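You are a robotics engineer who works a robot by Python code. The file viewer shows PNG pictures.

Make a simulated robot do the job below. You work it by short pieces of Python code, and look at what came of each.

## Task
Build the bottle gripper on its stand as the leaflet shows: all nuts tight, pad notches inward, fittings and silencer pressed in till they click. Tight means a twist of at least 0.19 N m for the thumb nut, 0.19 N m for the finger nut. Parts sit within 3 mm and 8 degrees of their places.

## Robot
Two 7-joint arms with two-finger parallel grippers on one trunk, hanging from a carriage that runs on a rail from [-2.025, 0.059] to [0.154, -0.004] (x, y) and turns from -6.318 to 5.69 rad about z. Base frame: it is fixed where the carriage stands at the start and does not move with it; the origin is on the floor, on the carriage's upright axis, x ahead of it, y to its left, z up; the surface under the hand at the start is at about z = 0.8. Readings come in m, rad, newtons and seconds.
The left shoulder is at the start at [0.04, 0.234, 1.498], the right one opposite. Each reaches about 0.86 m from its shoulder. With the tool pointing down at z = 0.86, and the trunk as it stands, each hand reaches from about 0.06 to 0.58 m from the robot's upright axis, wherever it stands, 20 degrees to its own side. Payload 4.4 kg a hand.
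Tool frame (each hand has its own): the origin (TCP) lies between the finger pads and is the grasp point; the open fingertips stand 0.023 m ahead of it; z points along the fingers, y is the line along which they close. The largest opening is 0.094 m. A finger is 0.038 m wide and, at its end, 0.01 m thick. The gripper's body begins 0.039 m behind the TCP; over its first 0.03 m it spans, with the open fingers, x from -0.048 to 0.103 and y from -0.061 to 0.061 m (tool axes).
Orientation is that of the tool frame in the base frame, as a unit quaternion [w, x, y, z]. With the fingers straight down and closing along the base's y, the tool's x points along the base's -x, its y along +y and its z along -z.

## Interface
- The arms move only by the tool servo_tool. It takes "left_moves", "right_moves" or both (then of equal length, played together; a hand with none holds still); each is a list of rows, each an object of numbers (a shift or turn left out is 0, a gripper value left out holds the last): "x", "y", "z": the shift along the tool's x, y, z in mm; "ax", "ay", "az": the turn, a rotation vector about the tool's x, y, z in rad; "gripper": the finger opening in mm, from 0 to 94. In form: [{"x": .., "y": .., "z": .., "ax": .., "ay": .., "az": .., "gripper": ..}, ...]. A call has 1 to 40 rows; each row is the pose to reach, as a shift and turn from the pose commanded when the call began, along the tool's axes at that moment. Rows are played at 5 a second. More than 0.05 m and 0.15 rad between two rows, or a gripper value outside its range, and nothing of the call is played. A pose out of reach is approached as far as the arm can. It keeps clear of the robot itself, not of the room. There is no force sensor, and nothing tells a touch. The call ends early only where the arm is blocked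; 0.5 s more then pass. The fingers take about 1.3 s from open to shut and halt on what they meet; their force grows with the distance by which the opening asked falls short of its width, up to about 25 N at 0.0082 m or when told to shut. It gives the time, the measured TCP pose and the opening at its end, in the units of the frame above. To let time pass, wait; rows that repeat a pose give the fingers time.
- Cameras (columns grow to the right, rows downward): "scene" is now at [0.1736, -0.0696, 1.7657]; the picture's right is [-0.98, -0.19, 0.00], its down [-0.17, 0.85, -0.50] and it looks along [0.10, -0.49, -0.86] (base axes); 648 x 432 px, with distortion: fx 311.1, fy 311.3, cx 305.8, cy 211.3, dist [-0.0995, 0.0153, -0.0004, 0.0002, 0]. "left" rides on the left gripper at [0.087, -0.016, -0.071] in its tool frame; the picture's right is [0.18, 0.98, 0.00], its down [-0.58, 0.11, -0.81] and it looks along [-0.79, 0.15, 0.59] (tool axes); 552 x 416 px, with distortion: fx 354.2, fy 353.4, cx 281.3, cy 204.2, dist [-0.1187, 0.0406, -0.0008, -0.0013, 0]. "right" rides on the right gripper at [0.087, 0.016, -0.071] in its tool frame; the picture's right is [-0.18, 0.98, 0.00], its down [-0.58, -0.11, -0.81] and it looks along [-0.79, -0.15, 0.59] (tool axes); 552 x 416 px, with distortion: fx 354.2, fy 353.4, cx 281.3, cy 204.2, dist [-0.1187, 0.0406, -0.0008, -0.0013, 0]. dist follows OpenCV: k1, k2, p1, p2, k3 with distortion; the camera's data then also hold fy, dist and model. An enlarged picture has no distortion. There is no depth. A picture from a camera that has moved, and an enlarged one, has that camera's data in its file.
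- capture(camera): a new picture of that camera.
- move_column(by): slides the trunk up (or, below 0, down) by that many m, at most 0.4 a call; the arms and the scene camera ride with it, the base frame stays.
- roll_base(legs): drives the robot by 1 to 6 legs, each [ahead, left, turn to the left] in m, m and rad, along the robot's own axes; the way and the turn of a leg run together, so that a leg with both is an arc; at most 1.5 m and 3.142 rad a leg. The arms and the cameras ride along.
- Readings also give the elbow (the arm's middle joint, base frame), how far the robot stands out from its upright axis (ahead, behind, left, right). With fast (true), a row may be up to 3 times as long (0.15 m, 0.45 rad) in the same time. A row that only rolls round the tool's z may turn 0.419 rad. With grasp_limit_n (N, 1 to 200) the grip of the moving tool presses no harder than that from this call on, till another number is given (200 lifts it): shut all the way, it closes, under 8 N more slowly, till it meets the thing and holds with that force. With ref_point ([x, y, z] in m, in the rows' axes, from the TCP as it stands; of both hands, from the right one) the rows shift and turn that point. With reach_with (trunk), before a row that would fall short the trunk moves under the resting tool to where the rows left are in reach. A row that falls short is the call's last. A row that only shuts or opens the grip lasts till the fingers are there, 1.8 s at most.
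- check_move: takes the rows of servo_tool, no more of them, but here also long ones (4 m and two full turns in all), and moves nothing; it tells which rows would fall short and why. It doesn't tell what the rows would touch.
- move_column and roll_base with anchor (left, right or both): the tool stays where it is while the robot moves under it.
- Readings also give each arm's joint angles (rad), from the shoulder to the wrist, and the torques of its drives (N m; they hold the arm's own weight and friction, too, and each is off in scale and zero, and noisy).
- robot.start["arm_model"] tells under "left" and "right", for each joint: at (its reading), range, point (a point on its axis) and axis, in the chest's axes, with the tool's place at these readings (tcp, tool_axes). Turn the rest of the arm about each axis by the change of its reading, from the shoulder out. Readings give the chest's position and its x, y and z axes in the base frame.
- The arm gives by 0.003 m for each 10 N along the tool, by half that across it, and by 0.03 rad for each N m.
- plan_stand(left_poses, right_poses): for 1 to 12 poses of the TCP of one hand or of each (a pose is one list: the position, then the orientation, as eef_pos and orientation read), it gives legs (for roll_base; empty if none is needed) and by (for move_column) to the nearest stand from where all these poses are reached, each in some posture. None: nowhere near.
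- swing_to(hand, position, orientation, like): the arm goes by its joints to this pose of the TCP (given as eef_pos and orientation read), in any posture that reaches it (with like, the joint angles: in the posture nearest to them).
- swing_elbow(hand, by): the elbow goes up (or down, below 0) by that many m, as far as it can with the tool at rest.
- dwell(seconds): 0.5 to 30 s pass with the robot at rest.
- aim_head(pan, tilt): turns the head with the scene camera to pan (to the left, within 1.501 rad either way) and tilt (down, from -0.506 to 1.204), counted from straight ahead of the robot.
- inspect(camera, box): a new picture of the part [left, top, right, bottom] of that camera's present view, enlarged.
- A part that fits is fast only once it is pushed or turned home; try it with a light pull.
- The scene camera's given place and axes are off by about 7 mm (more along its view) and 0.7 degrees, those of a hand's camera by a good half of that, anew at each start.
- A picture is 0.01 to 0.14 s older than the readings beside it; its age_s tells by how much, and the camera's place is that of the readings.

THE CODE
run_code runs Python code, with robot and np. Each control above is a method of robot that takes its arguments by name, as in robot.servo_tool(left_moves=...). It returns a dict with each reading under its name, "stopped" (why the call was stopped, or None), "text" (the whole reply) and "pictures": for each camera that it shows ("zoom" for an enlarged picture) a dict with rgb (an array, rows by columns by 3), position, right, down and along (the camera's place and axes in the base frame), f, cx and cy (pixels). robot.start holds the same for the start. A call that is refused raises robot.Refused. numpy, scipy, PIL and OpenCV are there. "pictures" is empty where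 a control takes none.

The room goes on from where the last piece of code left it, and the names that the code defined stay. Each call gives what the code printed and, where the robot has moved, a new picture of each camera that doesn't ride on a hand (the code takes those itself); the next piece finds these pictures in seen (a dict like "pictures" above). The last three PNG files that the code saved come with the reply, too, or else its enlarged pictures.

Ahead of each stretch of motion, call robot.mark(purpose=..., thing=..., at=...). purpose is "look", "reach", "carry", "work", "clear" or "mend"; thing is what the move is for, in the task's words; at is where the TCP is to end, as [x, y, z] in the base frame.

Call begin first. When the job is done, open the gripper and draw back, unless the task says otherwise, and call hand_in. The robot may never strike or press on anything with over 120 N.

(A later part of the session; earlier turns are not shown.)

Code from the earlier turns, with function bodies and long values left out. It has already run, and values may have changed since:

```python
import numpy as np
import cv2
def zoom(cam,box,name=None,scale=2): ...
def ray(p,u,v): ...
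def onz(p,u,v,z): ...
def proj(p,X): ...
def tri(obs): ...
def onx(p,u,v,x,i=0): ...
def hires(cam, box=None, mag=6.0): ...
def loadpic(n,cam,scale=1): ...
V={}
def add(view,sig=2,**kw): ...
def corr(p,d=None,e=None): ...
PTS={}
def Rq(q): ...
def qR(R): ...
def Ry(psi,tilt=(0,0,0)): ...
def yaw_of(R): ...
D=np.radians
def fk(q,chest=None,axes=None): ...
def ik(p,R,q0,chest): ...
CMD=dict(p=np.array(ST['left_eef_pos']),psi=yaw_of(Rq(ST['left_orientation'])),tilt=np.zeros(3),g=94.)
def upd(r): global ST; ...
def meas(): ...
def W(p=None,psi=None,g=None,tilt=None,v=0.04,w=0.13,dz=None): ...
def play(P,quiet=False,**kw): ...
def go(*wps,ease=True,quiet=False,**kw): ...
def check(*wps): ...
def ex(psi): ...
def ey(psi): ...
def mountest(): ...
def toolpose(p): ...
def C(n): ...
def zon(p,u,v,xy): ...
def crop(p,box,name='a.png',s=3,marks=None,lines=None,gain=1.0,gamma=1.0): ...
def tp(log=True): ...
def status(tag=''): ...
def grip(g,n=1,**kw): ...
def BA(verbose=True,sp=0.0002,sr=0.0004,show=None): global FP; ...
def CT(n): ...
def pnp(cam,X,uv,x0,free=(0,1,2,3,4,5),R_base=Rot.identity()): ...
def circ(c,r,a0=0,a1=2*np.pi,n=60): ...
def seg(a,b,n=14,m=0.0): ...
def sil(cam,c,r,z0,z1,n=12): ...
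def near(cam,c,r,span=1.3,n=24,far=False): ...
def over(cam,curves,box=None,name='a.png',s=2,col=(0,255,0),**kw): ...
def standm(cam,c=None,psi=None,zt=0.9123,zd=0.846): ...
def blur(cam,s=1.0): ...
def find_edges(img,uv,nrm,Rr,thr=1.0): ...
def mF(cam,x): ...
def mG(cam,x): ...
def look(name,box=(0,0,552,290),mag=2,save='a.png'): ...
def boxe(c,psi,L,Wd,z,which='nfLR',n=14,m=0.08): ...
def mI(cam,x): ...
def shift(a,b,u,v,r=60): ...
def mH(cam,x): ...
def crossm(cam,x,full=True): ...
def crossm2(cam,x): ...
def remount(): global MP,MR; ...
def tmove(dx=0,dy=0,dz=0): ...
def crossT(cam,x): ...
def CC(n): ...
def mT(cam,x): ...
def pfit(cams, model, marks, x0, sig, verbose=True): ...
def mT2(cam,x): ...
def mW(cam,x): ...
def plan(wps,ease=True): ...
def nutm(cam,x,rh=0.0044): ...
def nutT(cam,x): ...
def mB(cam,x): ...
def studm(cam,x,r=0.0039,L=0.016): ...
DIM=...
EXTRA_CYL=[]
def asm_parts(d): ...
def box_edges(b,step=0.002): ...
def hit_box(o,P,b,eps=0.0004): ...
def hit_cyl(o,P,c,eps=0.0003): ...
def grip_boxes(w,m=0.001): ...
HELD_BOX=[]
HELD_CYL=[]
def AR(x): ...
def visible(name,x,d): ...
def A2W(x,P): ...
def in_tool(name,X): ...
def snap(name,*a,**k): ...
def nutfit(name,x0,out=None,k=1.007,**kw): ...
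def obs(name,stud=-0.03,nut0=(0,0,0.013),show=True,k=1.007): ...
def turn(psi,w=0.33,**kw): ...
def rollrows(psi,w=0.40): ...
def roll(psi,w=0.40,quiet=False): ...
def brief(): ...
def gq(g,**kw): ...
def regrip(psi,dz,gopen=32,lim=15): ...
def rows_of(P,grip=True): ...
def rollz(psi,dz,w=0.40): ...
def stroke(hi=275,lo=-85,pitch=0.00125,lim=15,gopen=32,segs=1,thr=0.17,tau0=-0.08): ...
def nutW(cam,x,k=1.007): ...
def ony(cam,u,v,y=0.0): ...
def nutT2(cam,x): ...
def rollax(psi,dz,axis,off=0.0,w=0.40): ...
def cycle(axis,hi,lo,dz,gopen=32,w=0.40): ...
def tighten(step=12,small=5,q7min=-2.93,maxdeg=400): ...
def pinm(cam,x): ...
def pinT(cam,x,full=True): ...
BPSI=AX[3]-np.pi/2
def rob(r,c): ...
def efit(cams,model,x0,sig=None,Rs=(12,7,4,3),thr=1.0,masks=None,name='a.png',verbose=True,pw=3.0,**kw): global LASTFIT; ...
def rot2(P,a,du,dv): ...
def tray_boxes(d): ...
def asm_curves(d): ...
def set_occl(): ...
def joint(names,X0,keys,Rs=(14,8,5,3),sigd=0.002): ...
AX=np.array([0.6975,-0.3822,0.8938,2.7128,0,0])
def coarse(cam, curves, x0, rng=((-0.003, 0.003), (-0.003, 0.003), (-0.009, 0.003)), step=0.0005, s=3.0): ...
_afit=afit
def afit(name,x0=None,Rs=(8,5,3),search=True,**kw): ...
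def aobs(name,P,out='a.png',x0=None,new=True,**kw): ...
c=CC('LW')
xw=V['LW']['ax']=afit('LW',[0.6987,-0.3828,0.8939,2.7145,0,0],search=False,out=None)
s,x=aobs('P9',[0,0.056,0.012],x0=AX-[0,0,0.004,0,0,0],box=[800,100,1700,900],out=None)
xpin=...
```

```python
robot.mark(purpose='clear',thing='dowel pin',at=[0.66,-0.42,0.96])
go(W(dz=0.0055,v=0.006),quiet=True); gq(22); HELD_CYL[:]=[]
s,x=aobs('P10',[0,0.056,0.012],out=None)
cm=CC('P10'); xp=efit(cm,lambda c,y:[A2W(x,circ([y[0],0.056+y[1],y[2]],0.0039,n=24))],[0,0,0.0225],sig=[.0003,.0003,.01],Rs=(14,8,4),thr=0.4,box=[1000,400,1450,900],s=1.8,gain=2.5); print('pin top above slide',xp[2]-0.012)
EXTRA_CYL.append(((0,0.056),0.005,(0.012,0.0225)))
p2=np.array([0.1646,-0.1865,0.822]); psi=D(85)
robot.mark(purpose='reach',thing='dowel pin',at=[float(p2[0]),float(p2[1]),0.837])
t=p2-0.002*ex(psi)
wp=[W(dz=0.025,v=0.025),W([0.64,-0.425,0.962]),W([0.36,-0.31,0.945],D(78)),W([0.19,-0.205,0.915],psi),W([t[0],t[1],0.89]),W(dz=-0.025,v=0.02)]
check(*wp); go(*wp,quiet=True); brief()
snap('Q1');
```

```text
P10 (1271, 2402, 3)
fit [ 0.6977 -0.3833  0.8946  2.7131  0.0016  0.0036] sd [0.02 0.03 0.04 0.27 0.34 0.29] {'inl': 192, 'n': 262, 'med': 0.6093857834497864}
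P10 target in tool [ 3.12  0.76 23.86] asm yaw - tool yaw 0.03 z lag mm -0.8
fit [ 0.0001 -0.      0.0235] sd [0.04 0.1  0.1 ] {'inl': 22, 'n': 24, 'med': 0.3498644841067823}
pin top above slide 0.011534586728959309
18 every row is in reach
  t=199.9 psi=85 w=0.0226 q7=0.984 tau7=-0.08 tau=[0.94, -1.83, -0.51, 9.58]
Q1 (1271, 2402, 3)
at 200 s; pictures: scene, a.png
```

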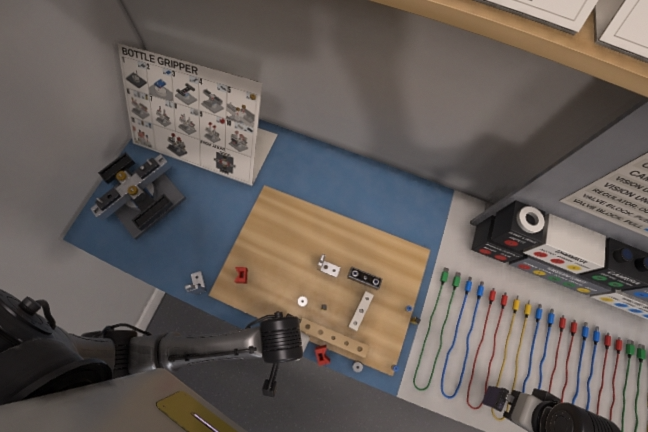

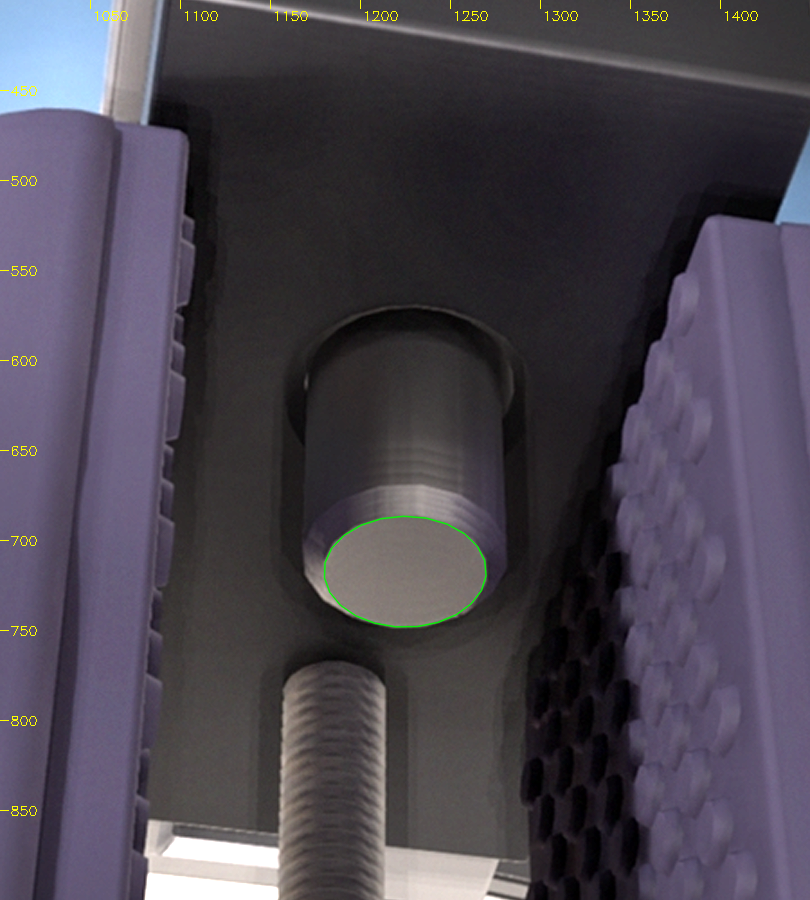

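View /workdir/runs/start0/big.png

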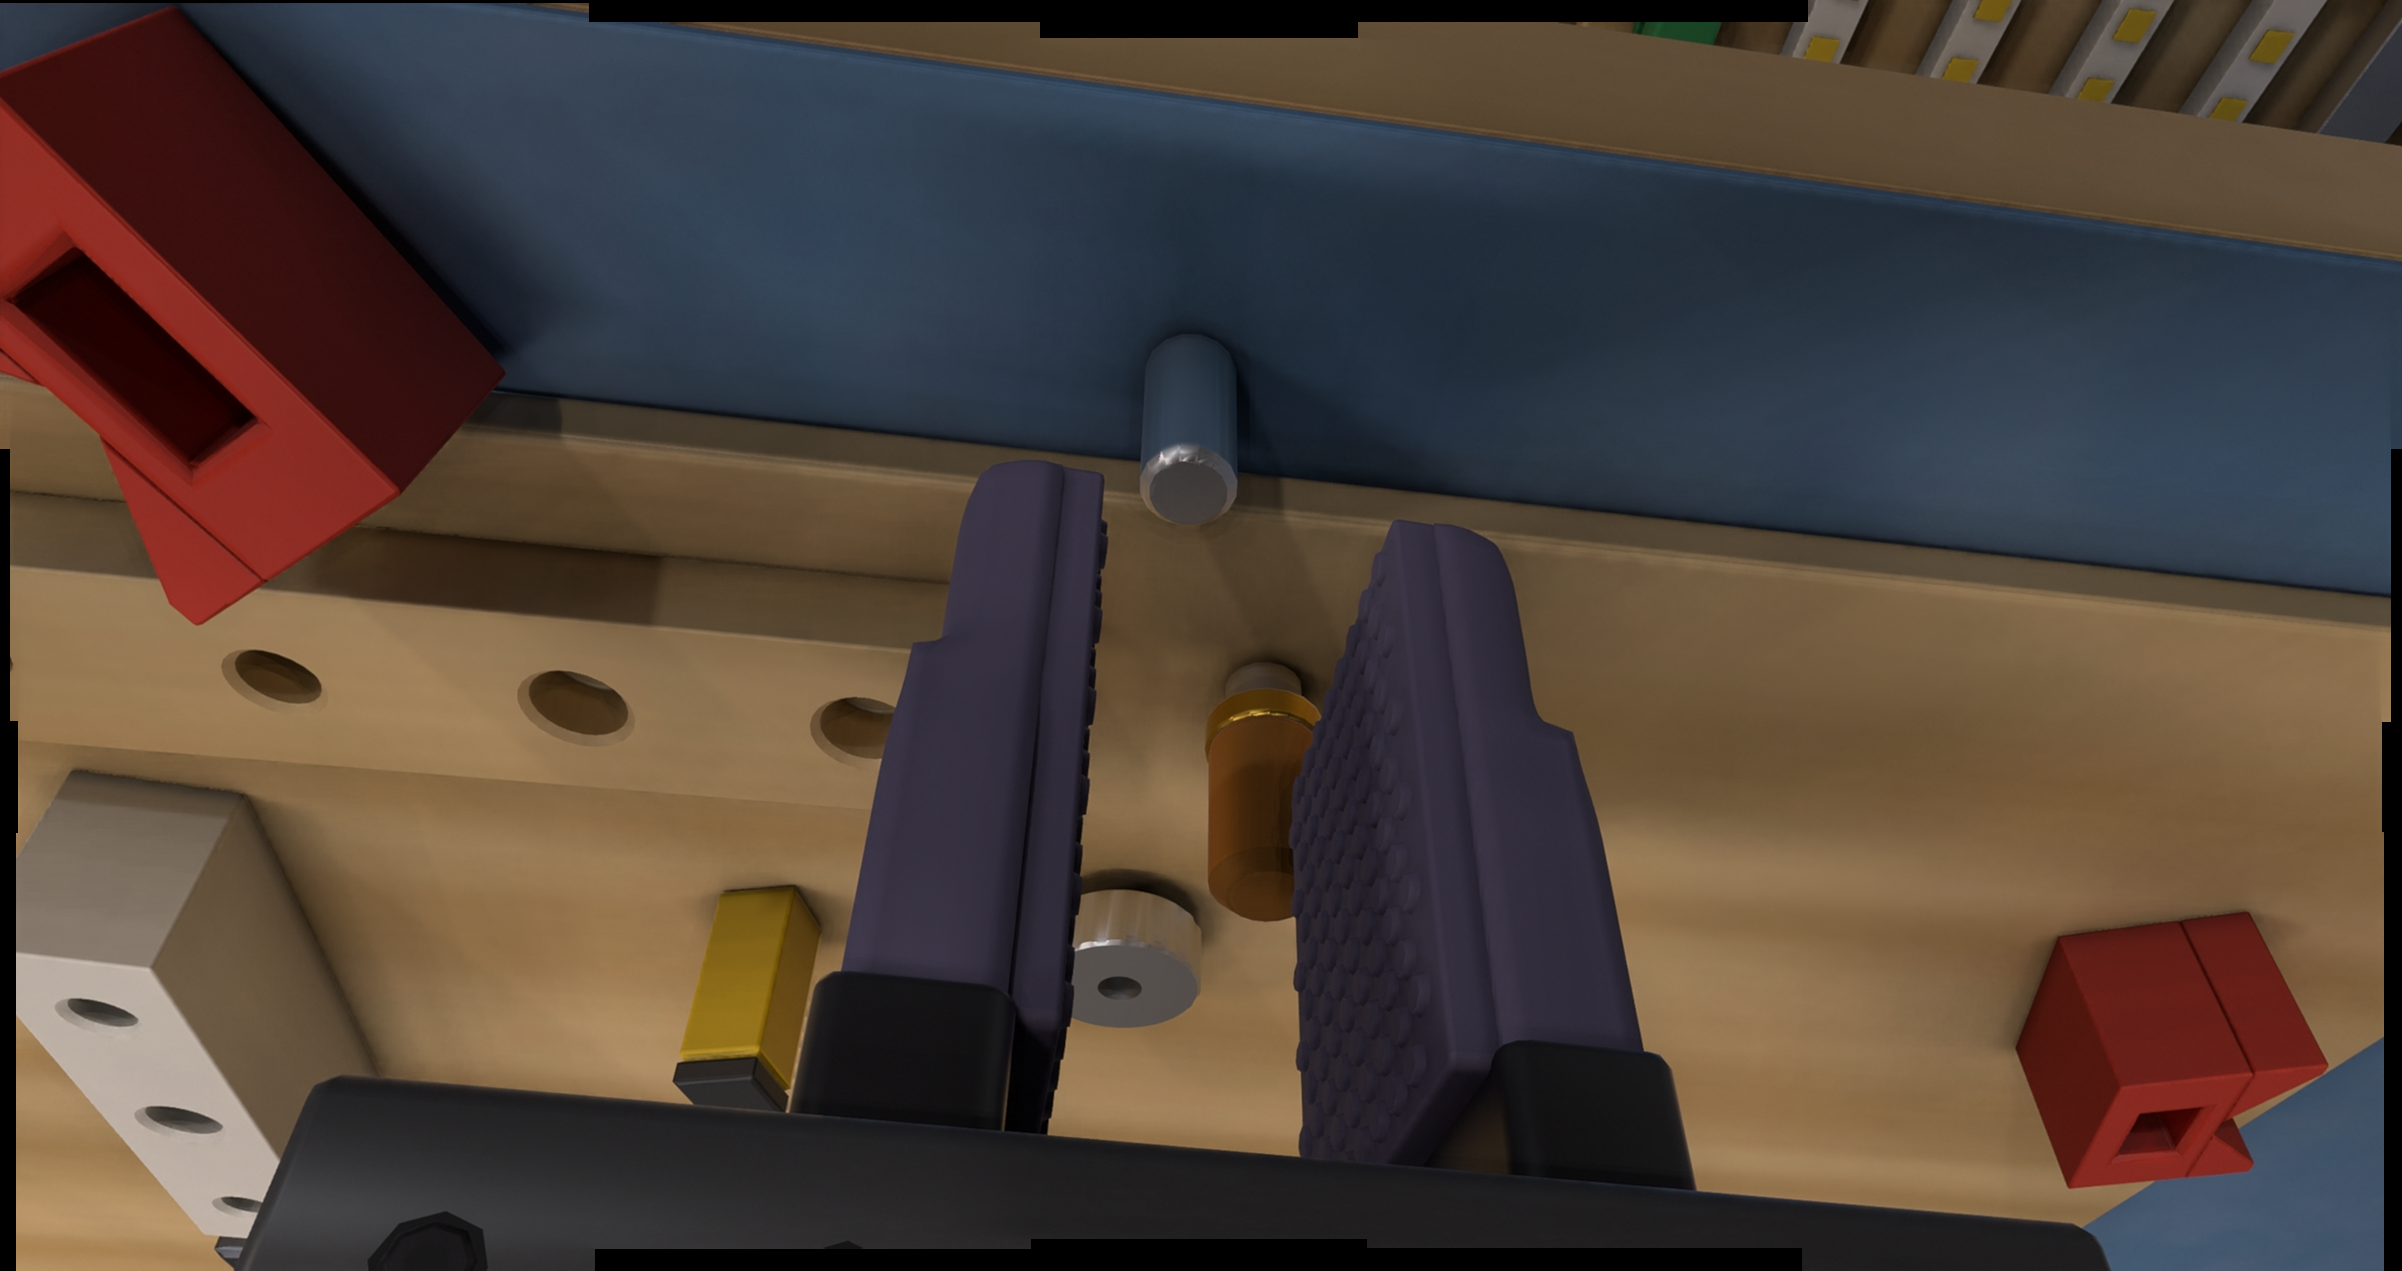

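```python
add('Q1',pin2=(1188.5,492),fn1=(1120,988),m_h3=(97,1014),m_h2=(179,1120),rk3=(276,680),rk2=(576,708))
add('SC',rk3=(1548,1168),rk2=(1469,1132))
BA(show=('fn1','pin','m_','rk','sen','sil'),sp=0.0007,sr=0.001)
c=CC('Q1'); p0=onz(c,1188.5,492,0.822)
def pinm2(cam,x): return pinm(cam,[*x[:3],0.005,0.0039,0.0198])
xp=efit(c,pinm2,p0,sig=[.01,.01,.004],Rs=(10,6,3),gain=2,thr=0.4); s=in_tool('Q1',xp[:3]); print(s*1000)
cl=C('LC'); over(cl,pinm(cl,[*PTS['pin1'],0.005,0.0039,0.0198]),name='b.png',gain=1.6);
```

```text
cost 59.25820477121633 n 458 {'scene': array([  1.22,   0.06,  12.87,  -6.6 ,   5.28, -12.55]), 'left': array([ 1.23, -2.88, -4.3 , -7.55, -1.11, -4.22]), 'right': array([ 3.47,  2.81,  0.32, -3.11,  3.4 ,  0.76])} sd left [0.19 0.61 0.65 1.57 1.4  1.13] fing [ 0.0186  0.0225 -0.0284  0.0009]
LA [ 0.3   0.31  0.18 -0.05 -0.39 -0.13]
LB [-0.31 -0.67  0.19  0.09 -0.05 -0.58]
LC [-0.53 -0.56 -0.45 -0.26  0.39  1.19]
LD [ 0.24  0.12 -0.41  0.49 -0.33 -0.74]
LF [ 0.41 -0.1  -0.58 -0.17  0.04  0.14]
LG [ 0.22 -0.09  0.2  -0.13 -0.12  0.07]
LH [0.59 0.52 0.26 0.32 0.   0.02]
LI [-0.17  0.97 -0.72  0.05  0.08  0.07]
LJ [-0.15 -0.05  0.02 -0.03 -0.05 -0.35]
LP [-0.2   0.46  0.14  0.13  0.04  0.01]
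LW [-0.25 -0.52  0.15 -0.01  0.05  0.02]
LX [-0.28 -0.15  0.16 -0.15 -0.09  0.2 ]
P1 [-0.18  0.44  0.62 -0.    0.29  0.19]
Q1 [-0.07 -0.19 -0.56  0.12  0.    0.1 ]
SA [ 0.01  0.01  0.27  0.04 -0.06 -0.04]
SC [-0.11 -0.01  0.11  0.15  0.31  0.35]
l10 [ 0.36 -0.26  0.42 -0.36 -0.42  0.04]
rk1 [ 0.128  -0.2284  0.8182] [0.6 0.8 5.1] [('SA', 0.6), ('s13', 0.7), ('SC', 0.7)]
rk5 [-0.0085 -0.2244  0.8178] [1.1 0.8 5.1] [('SA', 0.9), ('s13', 0.2), ('SC', 0.4)]
m_h1 [ 0.0136 -0.3424  0.8361] [1.1 1.5 5.8] [('SA', 0.4), ('s13', 0.6), ('SC', 1.1)]
m_h2 [ 0.0186 -0.309   0.8374] [0.5 0.7 1.1] [('SA', 0.6), ('s13', 0.4), ('SC', 1.6), ('Q1', 0.5)]
m_h3 [ 0.0232 -0.2764  0.8375] [0.5 0.6 1.1] [('SA', 0.8), ('s13', 0.7), ('SC', 0.8), ('Q1', 0.1)]
fn1 [ 0.1618 -0.2807  0.8217] [0.4 0.5 0.9] [('SA', 0.4), ('s13', 0.1), ('SC', 0.7), ('LC', 1.6), ('LD', 0.5), ('P1', 0.8), ('Q1', 0.9)]
sen1 [ 0.1064 -0.2855  0.8387] [0.6 1.1 5.3] [('SA', 0.7), ('s13', 0.2), ('SC', 0.6)]
pin2 [ 0.1646 -0.1872  0.8212] [0.4 0.6 1.2] [('SA', 0.5), ('s13', 1.0), ('SC', 0.8), ('Q1', 0.2)]
sil [ 0.177  -0.2273  0.8416] [0.4 0.5 1. ] [('SA', 0.3), ('s13', 0.8), ('SC', 0.9), ('LC', 0.7), ('LD', 0.2)]
pin1 [ 0.219  -0.3367  0.828 ] [0.4 0.7 1.1] [('SC', 0.9), ('LC', 1.4), ('P1', 0.9)]
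rk_c1 [ 0.1475 -0.2439  0.8194] [0.5 0.6 1.1] [('SC', 1.1), ('LC', 0.9), ('s13', 1.5), ('SA', 1.1)]
rk_c2 [ 0.1482 -0.2147  0.8186] [0.5 0.6 1.2] [('SC', 2.5), ('LC', 0.2), ('s13', 3.5), ('SA', 1.4)]
sen2 [-0.1203 -0.3347  0.8334] [ 8.4  3.8 27.2] [('SC', 0.4), ('SA', 0.5)]
rk3 [ 0.0604 -0.2265  0.8195] [0.7 0.8 1.2] [('Q1', 0.1), ('SC', 0.3)]
rk2 [ 0.0942 -0.2277  0.8195] [0.6 0.9 1.2] [('Q1', 0.2), ('SC', 0.7)]
Traceback (most recent call last):
  File "code92", line 6, in <module>
    xp=efit(c,pinm2,p0,sig=[.01,.01,.004],Rs=(10,6,3),gain=2,thr=0.4); s=in_tool('Q1',xp[:3]); print(s*1000)
  File "code84", line 8, in efit
    cs=[proj(cam,c) for c in model(cam,x)]; uv=np.vstack(cs)
                             ~~~~~^^^^^^^
  File "code92", line 5, in pinm2
    def pinm2(cam,x): return pinm(cam,[*x[:3],0.005,0.0039,0.0198])
                             ~~~~^^^^^^^^^^^^^^^^^^^^^^^^^^^^^^^^^^
  File "code80", line 4, in pinm
    def pinm(cam,x): return [circ(x[:3],x[4],n=24)]+sil(cam,x[:3],x[3],x[2]-x[5]+0.001,x[2]-0.0015,14)+[near(cam,x[:3]-[0,0,x[5]],x[3],1.1,20),near(cam,x[:3]-[0,0,0.001],x[3],1.1,20)]
                                                                                                                 ~~~~~^~~~~~~~~~~
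TypeError: unsupported operand type(s) for -: 'list' and 'list'
at 200 s; pictures: none, as the robot has not moved
```

```python
cam=CC('Q1')
p0=onz(cam,1188.5,492,0.8212); print(p0)
m=lambda c,x: pinm(c,np.r_[x[:3],0.005,0.0039,0.0198])
x=efit(cam,m,p0,sig=[0.003,0.003,0.002],Rs=(8,5,3),name='a.png')
print(in_tool('Q1',x)*1000)
crop('Q1',[600,100,1900,1000],'b.png',1)
```

```text
[ 0.1619 -0.1868  0.8212]
fit [ 0.1618 -0.1874  0.8206] sd [0.02 0.18 0.25] {'inl': 88, 'n': 92, 'med': 0.335163538422412}
[ 0.8252 -2.6982 44.4327]
at 200 s; pictures: a.png, b.png
```

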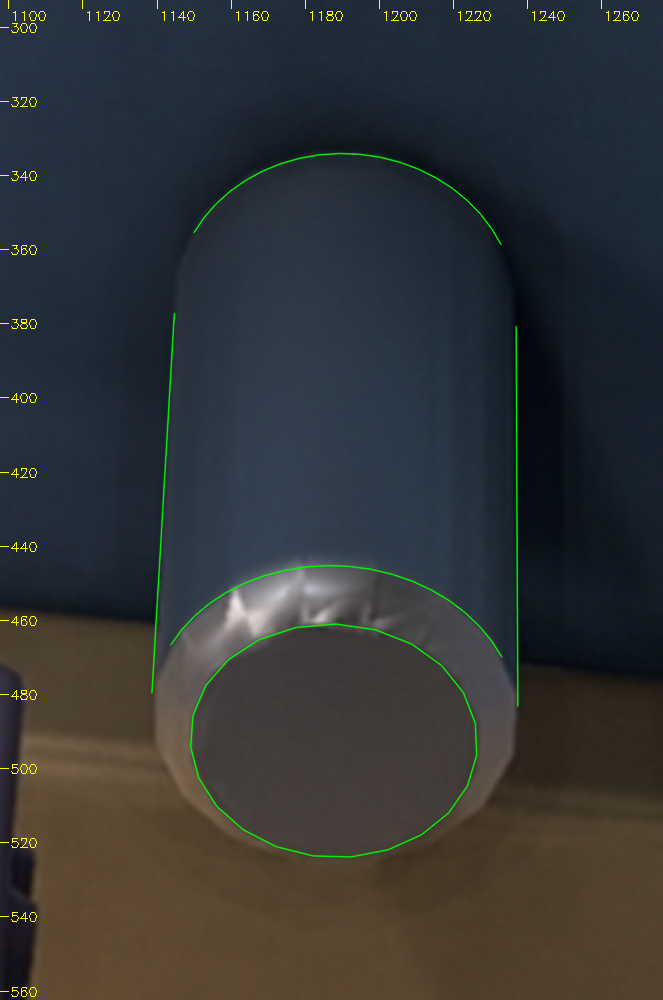

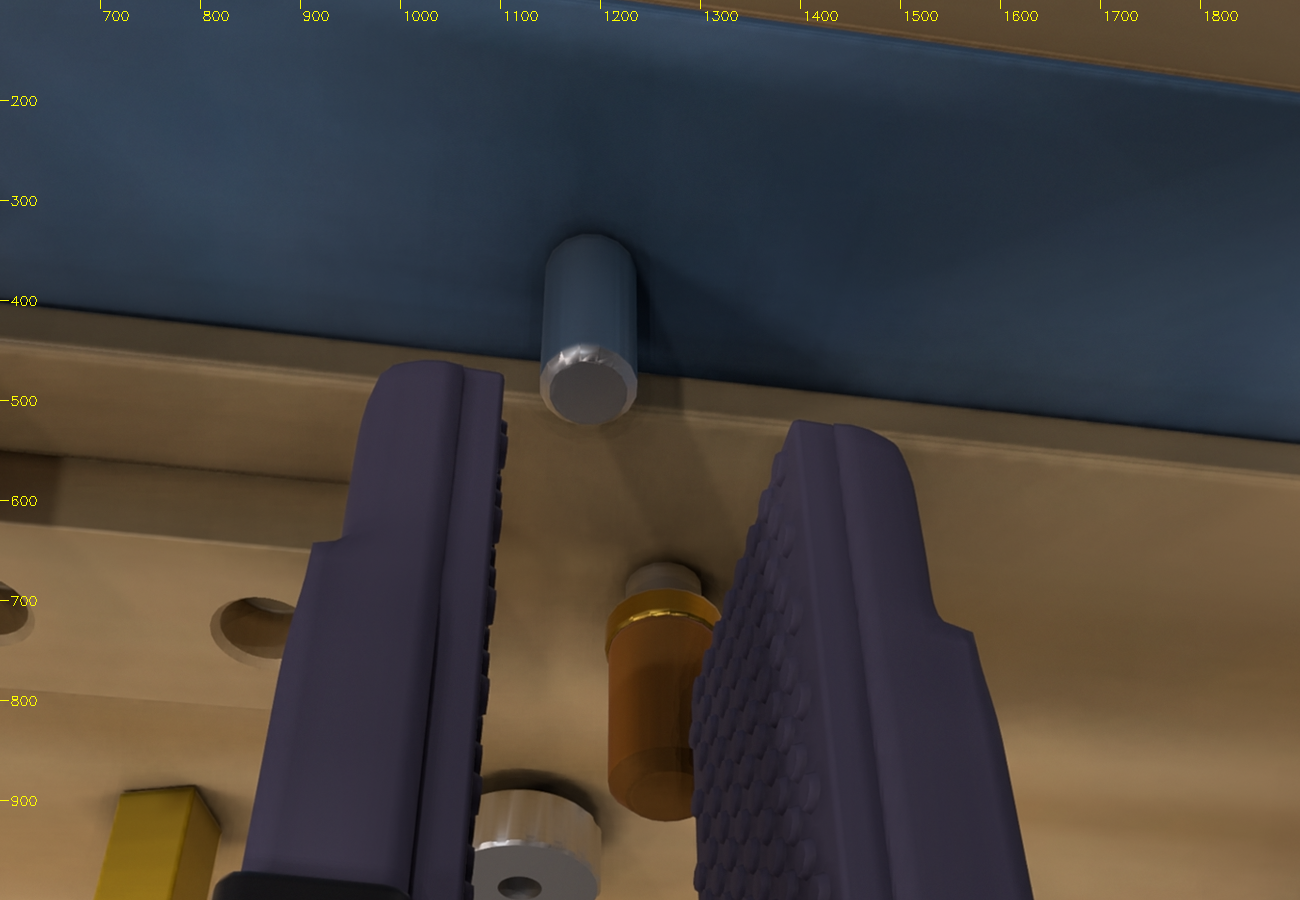

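```python
tgt=tmove(-0.0010,-0.0026,0.0293)
robot.mark(purpose='reach',thing='dowel pin',at=[float(a) for a in tgt])
go(W(tmove(-0.0010,-0.0026,0.010),v=0.02),W(tgt,v=0.02))
gq(0); brief()
snap('Q2',save=None)
c=CT('Q2')
xp=efit(c,lambda c,x:pinT(c,x,True),[0.0018,0,0.015,0,0],sig=[0.002,0.001,0.002,0.03,0.03],Rs=(10,6,3),name='a.png')
crop('Q2',[700,200,1800,1000],'b.png',1)
```

```text
t=200.9 pos=[ 0.1631 -0.1899  0.8368] err_mm=[ 1.36 -0.66  1.09] psi=85.0 dpsi=0.03 tilt=[ 0.0017 -0.0013] w=0.0226
   q=[-0.246, 0.239, -0.85, 1.955, -0.031, -1.618, 0.983] tau=[1.0, -1.63, -0.32, 9.54, 0.09, 0.0, -0.07] stop=None
  t=201.9 psi=85 w=0.0084 q7=0.983 tau7=-0.08 tau=[1.72, -2.55, -0.04, 9.43]
Q2 (1271, 2402, 3)
fit [ 0.002  -0.0003  0.0148 -0.0008 -0.0019] sd [0.24 0.06 0.24 3.17 3.56] {'inl': 60, 'n': 80, 'med': 0.34590301745967583}
at 202 s; pictures: scene, a.png, b.png
```

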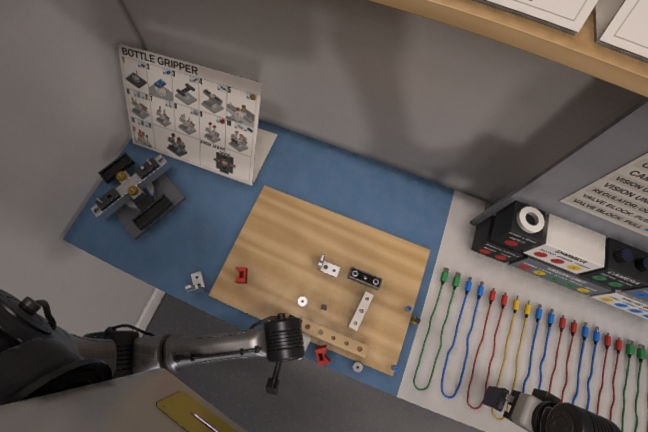

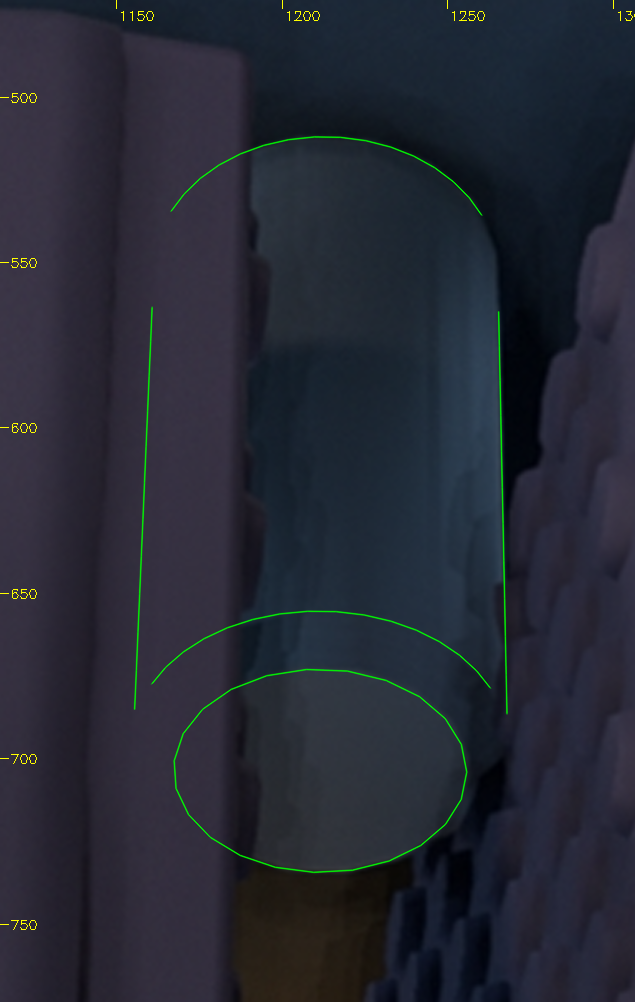

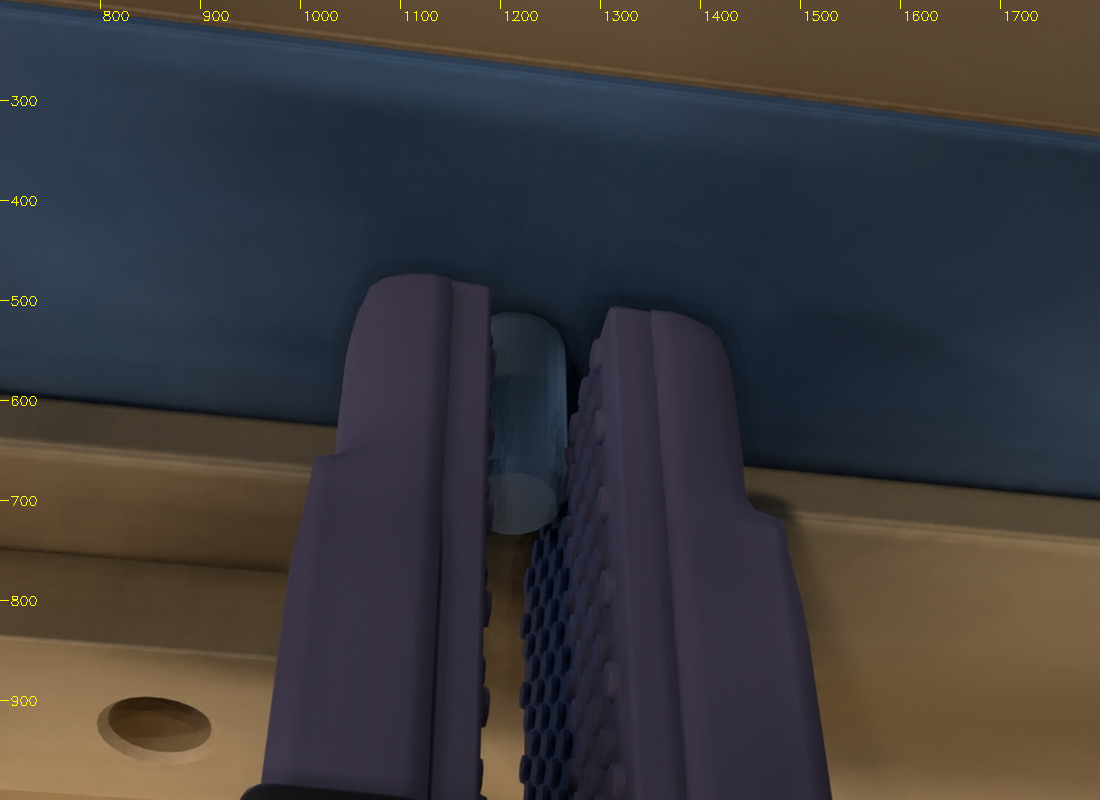

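```python
PIN=np.array([0.0020,-0.0002,0.0148])
hole=A2W(AX,[0,-0.056,0.012])
tg=hole-PIN[0]*ex(BPSI)-PIN[1]*ey(BPSI); tg[2]=0.953
robot.mark(purpose='carry',thing='dowel pin',at=[float(tg[0]),float(tg[1]),0.9315])
p=CMD['p'].copy()
go(W(dz=0.02,v=0.03),W([p[0]+0.02,p[1]-0.01,0.91],v=0.04),W([0.30,-0.235,0.962],psi=D(78),v=0.045),W([tg[0]-0.04,tg[1]+0.012,0.964],psi=BPSI,v=0.045),W(tg,v=0.03))
HELD_BOX[:]=[]; HELD_CYL[:]=[]
s,x=aobs('Q3',[0,-0.056,0.012],out='a.png')
c=CT('Q3')
xp=efit(c,lambda c,x:pinT(c,x,False),list(PIN)+[0,0],sig=[0.002,0.001,0.002,0.03,0.03],Rs=(8,5,3),name='b.png')
```

```text
t=205.7 pos=[ 0.7199 -0.3337  0.9565] err_mm=[-0.22 -0.53  3.45] psi=65.4 dpsi=-0.06 tilt=[-0.003  -0.0016] w=0.0088
   q=[-0.833, 0.972, 0.529, 1.74, 1.1, -1.274, -0.38] tau=[-0.37, 18.19, 10.28, 3.91, -0.04, 0.0, -0.02] stop=None
Q3 (1271, 2402, 3)
fit [ 0.6965 -0.3819  0.8931  2.7102  0.0049  0.0026] sd [0.02 0.02 0.02 0.17 0.29 0.21] {'inl': 373, 'n': 506, 'med': 0.5440238076986663}
Q3 target in tool [ 1.76 -1.06 47.7 ] asm yaw - tool yaw -0.13 z lag mm 0.7
fit [ 0.0021 -0.0002  0.0154  0.0008 -0.0029] sd [0.31 0.08 0.32 3.22 3.86] {'inl': 53, 'n': 60, 'med': 0.23173483099272477}
at 206 s; pictures: scene, a.png, b.png
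```

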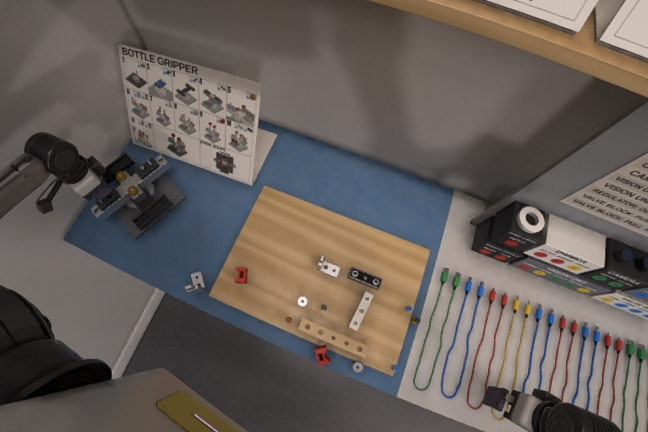

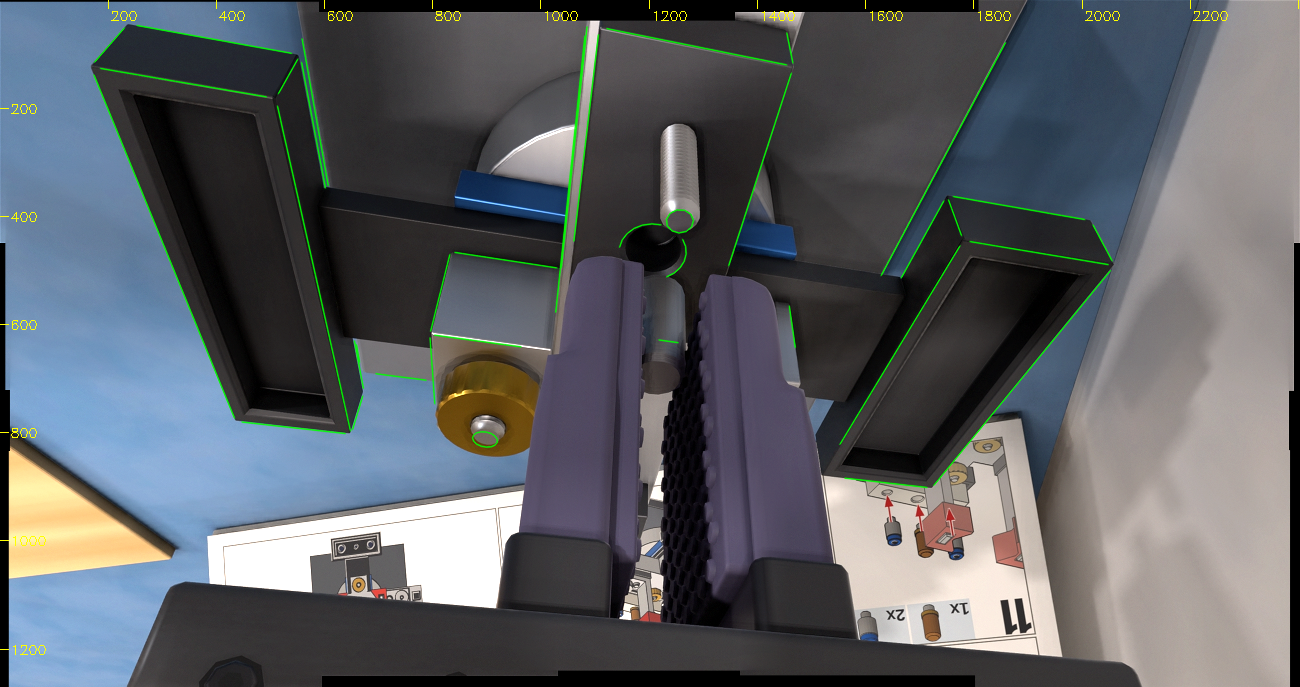

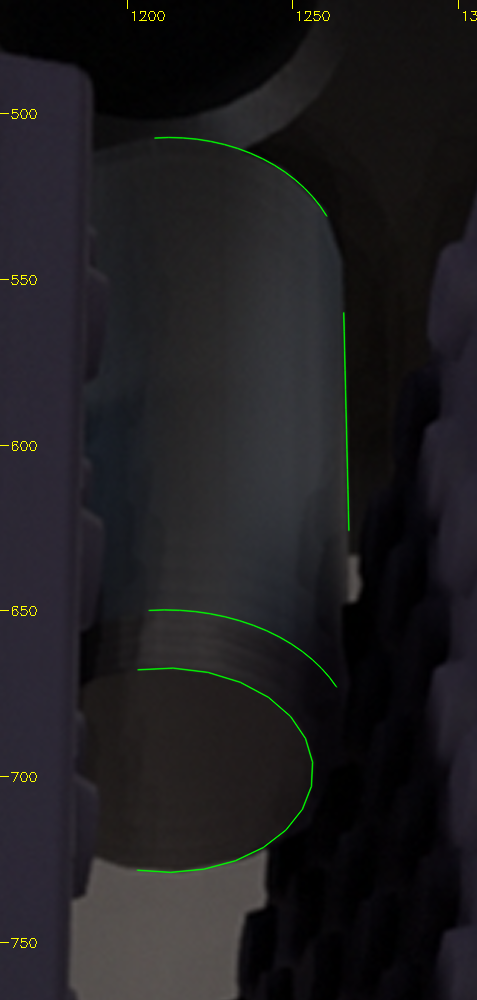

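```python
go(W(tmove(-0.0002,-0.0006,0.0105),v=0.02),quiet=True); brief()
s,x=aobs('Q4',[0,-0.056,0.012],out='a.png',box=[900,200,1600,800],s=1.8)
```

```text
t=206.3 psi=65 w=0.0088 q7=-0.38 tau7=-0.05 tau=[-0.38, 17.96, 10.23, 3.67]
Q4 (1271, 2402, 3)
fit [ 0.6979 -0.3817  0.8938  2.71    0.0036  0.002 ] sd [0.02 0.02 0.02 0.17 0.27 0.21] {'inl': 354, 'n': 466, 'med': 0.6130051208908849}
Q4 target in tool [ 2.74  0.74 36.58] asm yaw - tool yaw -0.14 z lag mm 0.0
at 206 s; pictures: scene, a.png
```

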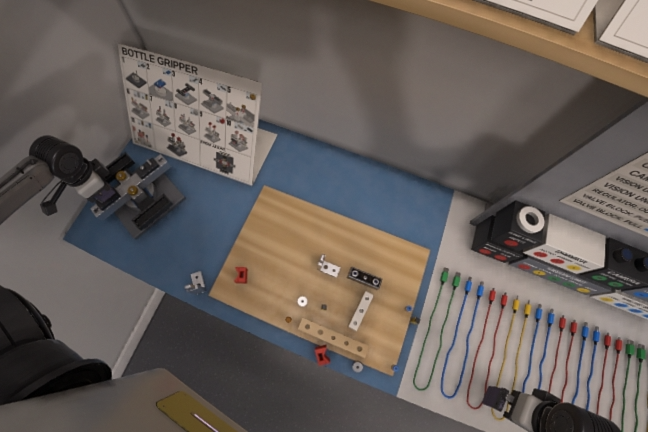

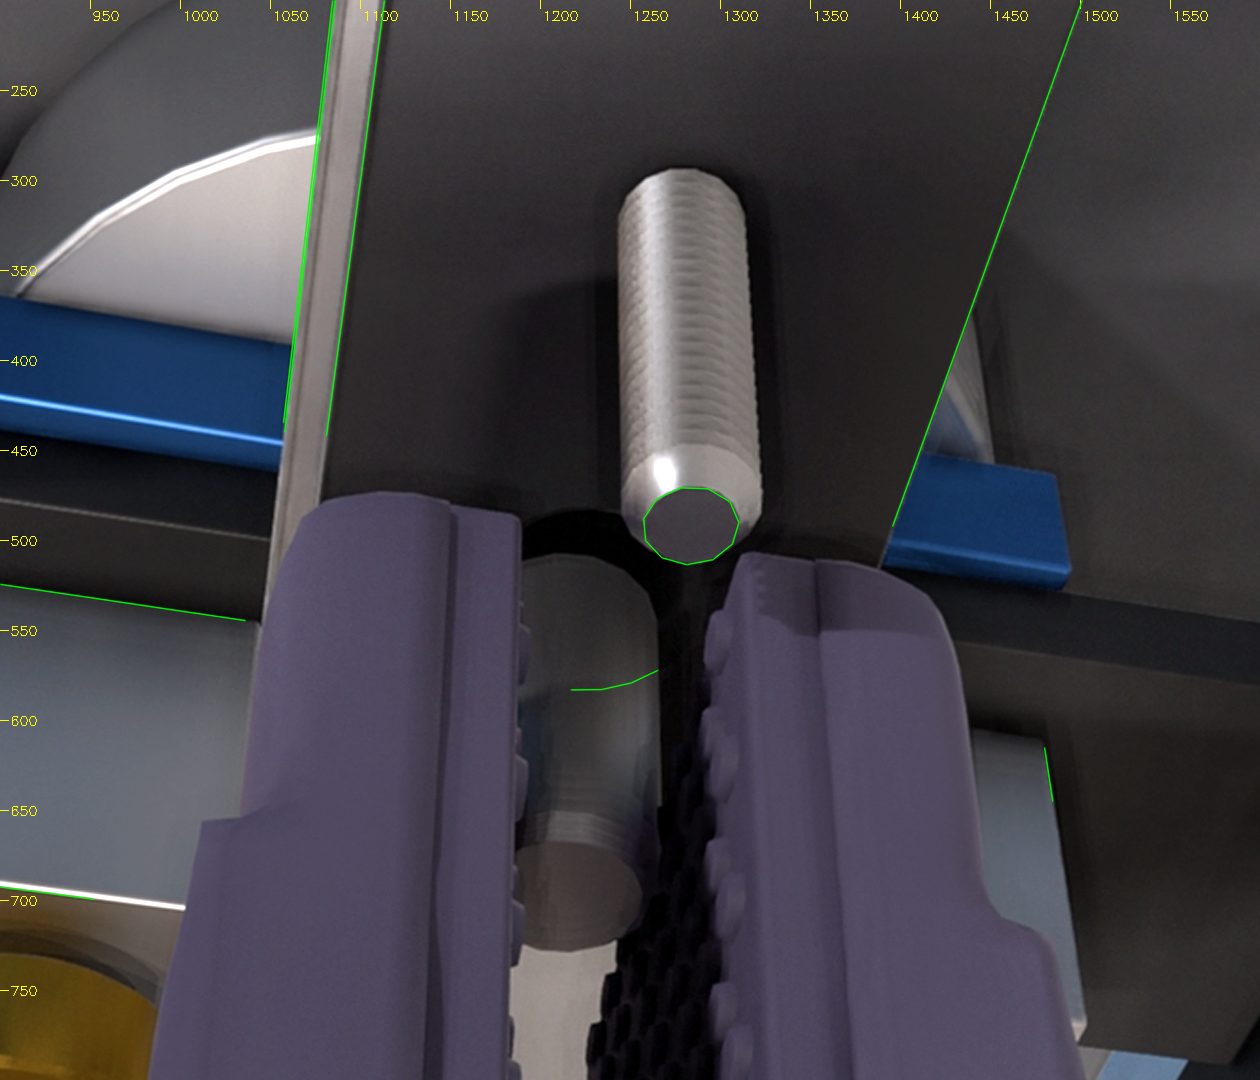

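```python
robot.mark(purpose='work',thing='dowel pin',at=[float(a) for a in tmove(0.0004,0.0005,0.0108)])
go(W(tmove(0.0004,0.0005,0.002),v=0.005),W(tmove(0.0004,0.0005,0.0108),v=0.01),quiet=True); brief()
s,x=aobs('Q5',[0,-0.056,0.012],out='a.png',box=[900,200,1600,800],s=1.8)
c=CT('Q5')
xp=efit(c,lambda c,x:[pinT(c,x,False)[i] for i in (0,1)],list(PIN)+[0,0],sig=[0.001,0.001,0.002,0.003,0.003],Rs=(8,5,3),name='b.png')
print('stands out',s[2]-xp[2])
```

```text
t=207.0 psi=65 w=0.0088 q7=-0.387 tau7=-0.06 tau=[-0.94, 18.53, 9.2, 3.3]
Q5 (1271, 2402, 3)
fit [ 0.6975 -0.3817  0.8924  2.7095  0.0037  0.0028] sd [0.02 0.02 0.02 0.16 0.26 0.19] {'inl': 360, 'n': 462, 'med': 0.48321620301411056}
Q5 target in tool [ 2.2  -0.07 27.14] asm yaw - tool yaw -0.17 z lag mm 1.4
fit [ 0.002  -0.0002  0.0153  0.      0.0001] sd [0.28 0.08 0.28 1.   1.  ] {'inl': 29, 'n': 32, 'med': 0.4898088726097751}
stands out 0.01183876280760927
at 207 s; pictures: scene, a.png, b.png
```

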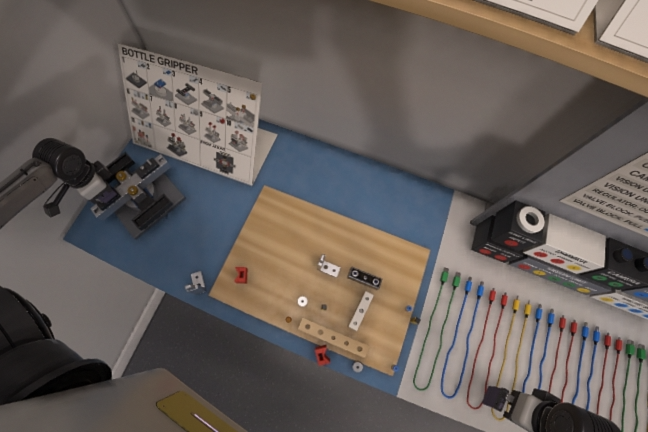

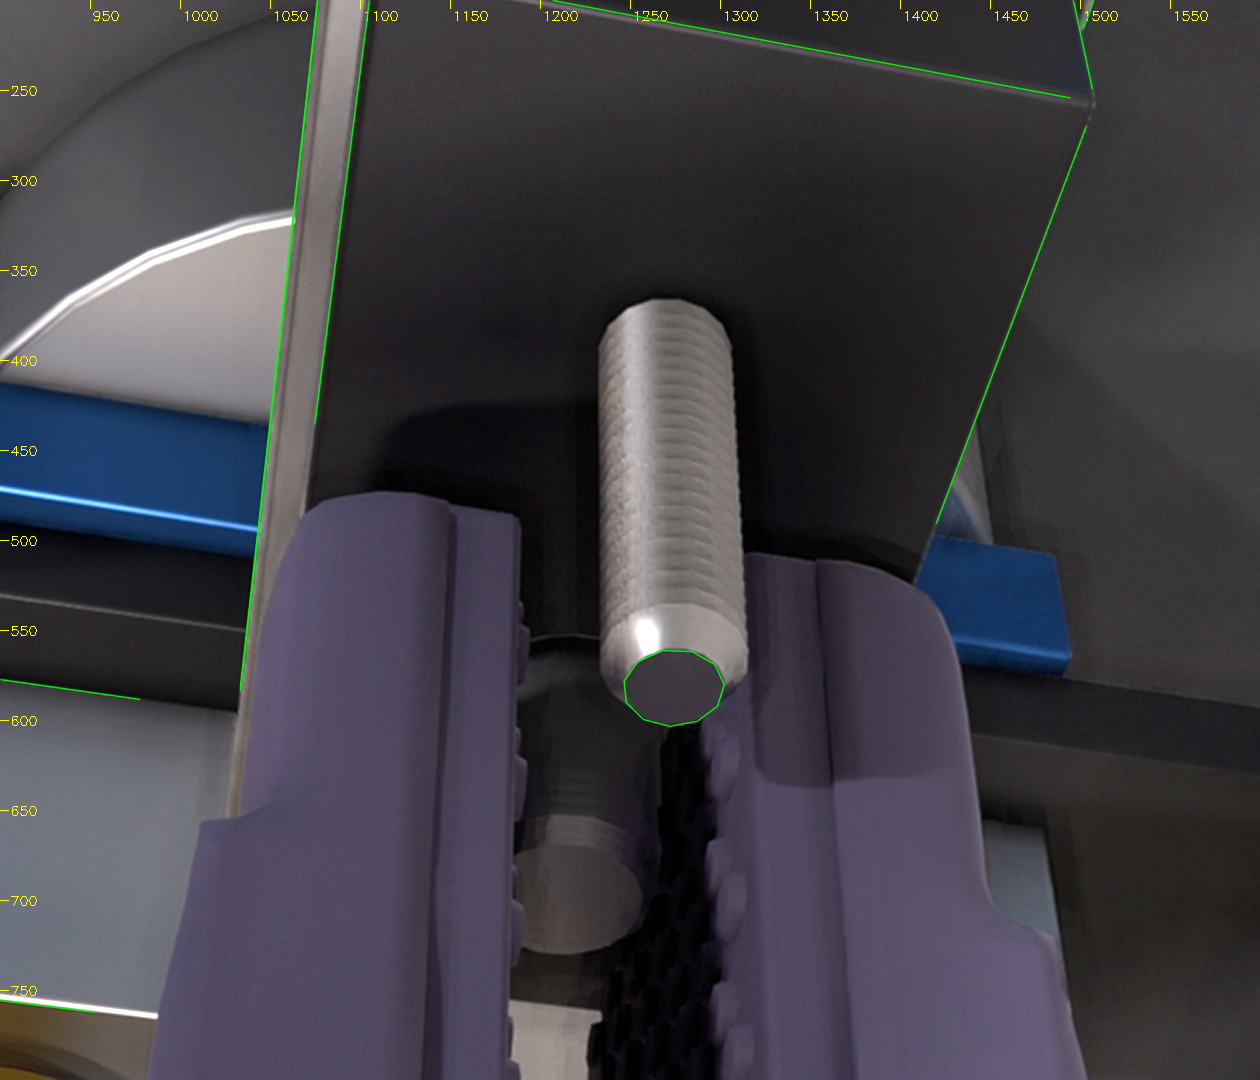

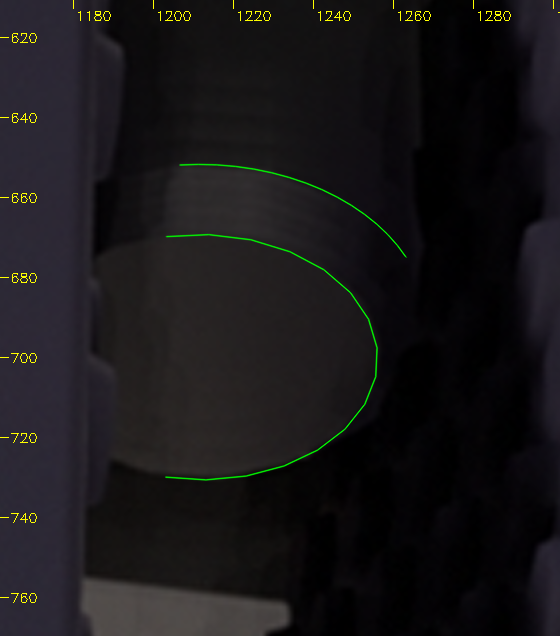

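```python
robot.mark(purpose='clear',thing='dowel pin',at=[float(CMD['p'][0]),float(CMD['p'][1]),0.985])
gq(24)
go(W([CMD['p'][0],CMD['p'][1],0.985],v=0.04),quiet=True); brief()
s,x=aobs('Q6',[0,-0.056,0.012],out='a.png')
print(list(V.keys()))
crop('Q6',[850,0,1550,600],'b.png',2)
```

```text
t=208.8 psi=65 w=0.0236 q7=-0.377 tau7=-0.12 tau=[0.29, 17.92, 9.83, 3.48]
Q6 (1271, 2402, 3)
fit [ 0.6974 -0.383   0.895   2.7098  0.004   0.0027] sd [0.01 0.03 0.03 0.2  0.37 0.27] {'inl': 432, 'n': 623, 'med': 0.6604115368372102}
Q6 target in tool [ 0.96  0.33 77.84] asm yaw - tool yaw -0.15 z lag mm -1.2
['s12', 's13', 's14', 's3', 's4', 'r11', 'l10', 'SA', 'LA', 'LB', 'SB', 'LC', 'SC', 'LD', 'LE', 'LF', 'SD', 'LG', 'LH', 'LI', 'LJ', 'LH2', 'LK', 'LL', 'LM', 'LN', 'LO', 'LP', 'LP2', 'LQ', 'LR', 'LS', 'LT', 'LU', 'SE', 'LV', 'LW', 'LX', 'LY', 'M1', 'M2', 'M3', 'M4', 'M5', 'M6', 'M7', 'M8', 'M9', 'M10', 'M11', 'M12', 'M13', 'N1', 'N2', 'N3', 'N4', 'N5', 'N6', 'N7', 'P1', 'P2', 'P3', 'P4', 'P5', 'P6', 'P7', 'P8', 'P9', 'P10', 'Q1', 'Q2', 'Q3', 'Q4', 'Q5', 'Q6']
at 209 s; pictures: scene, a.png, b.png
```

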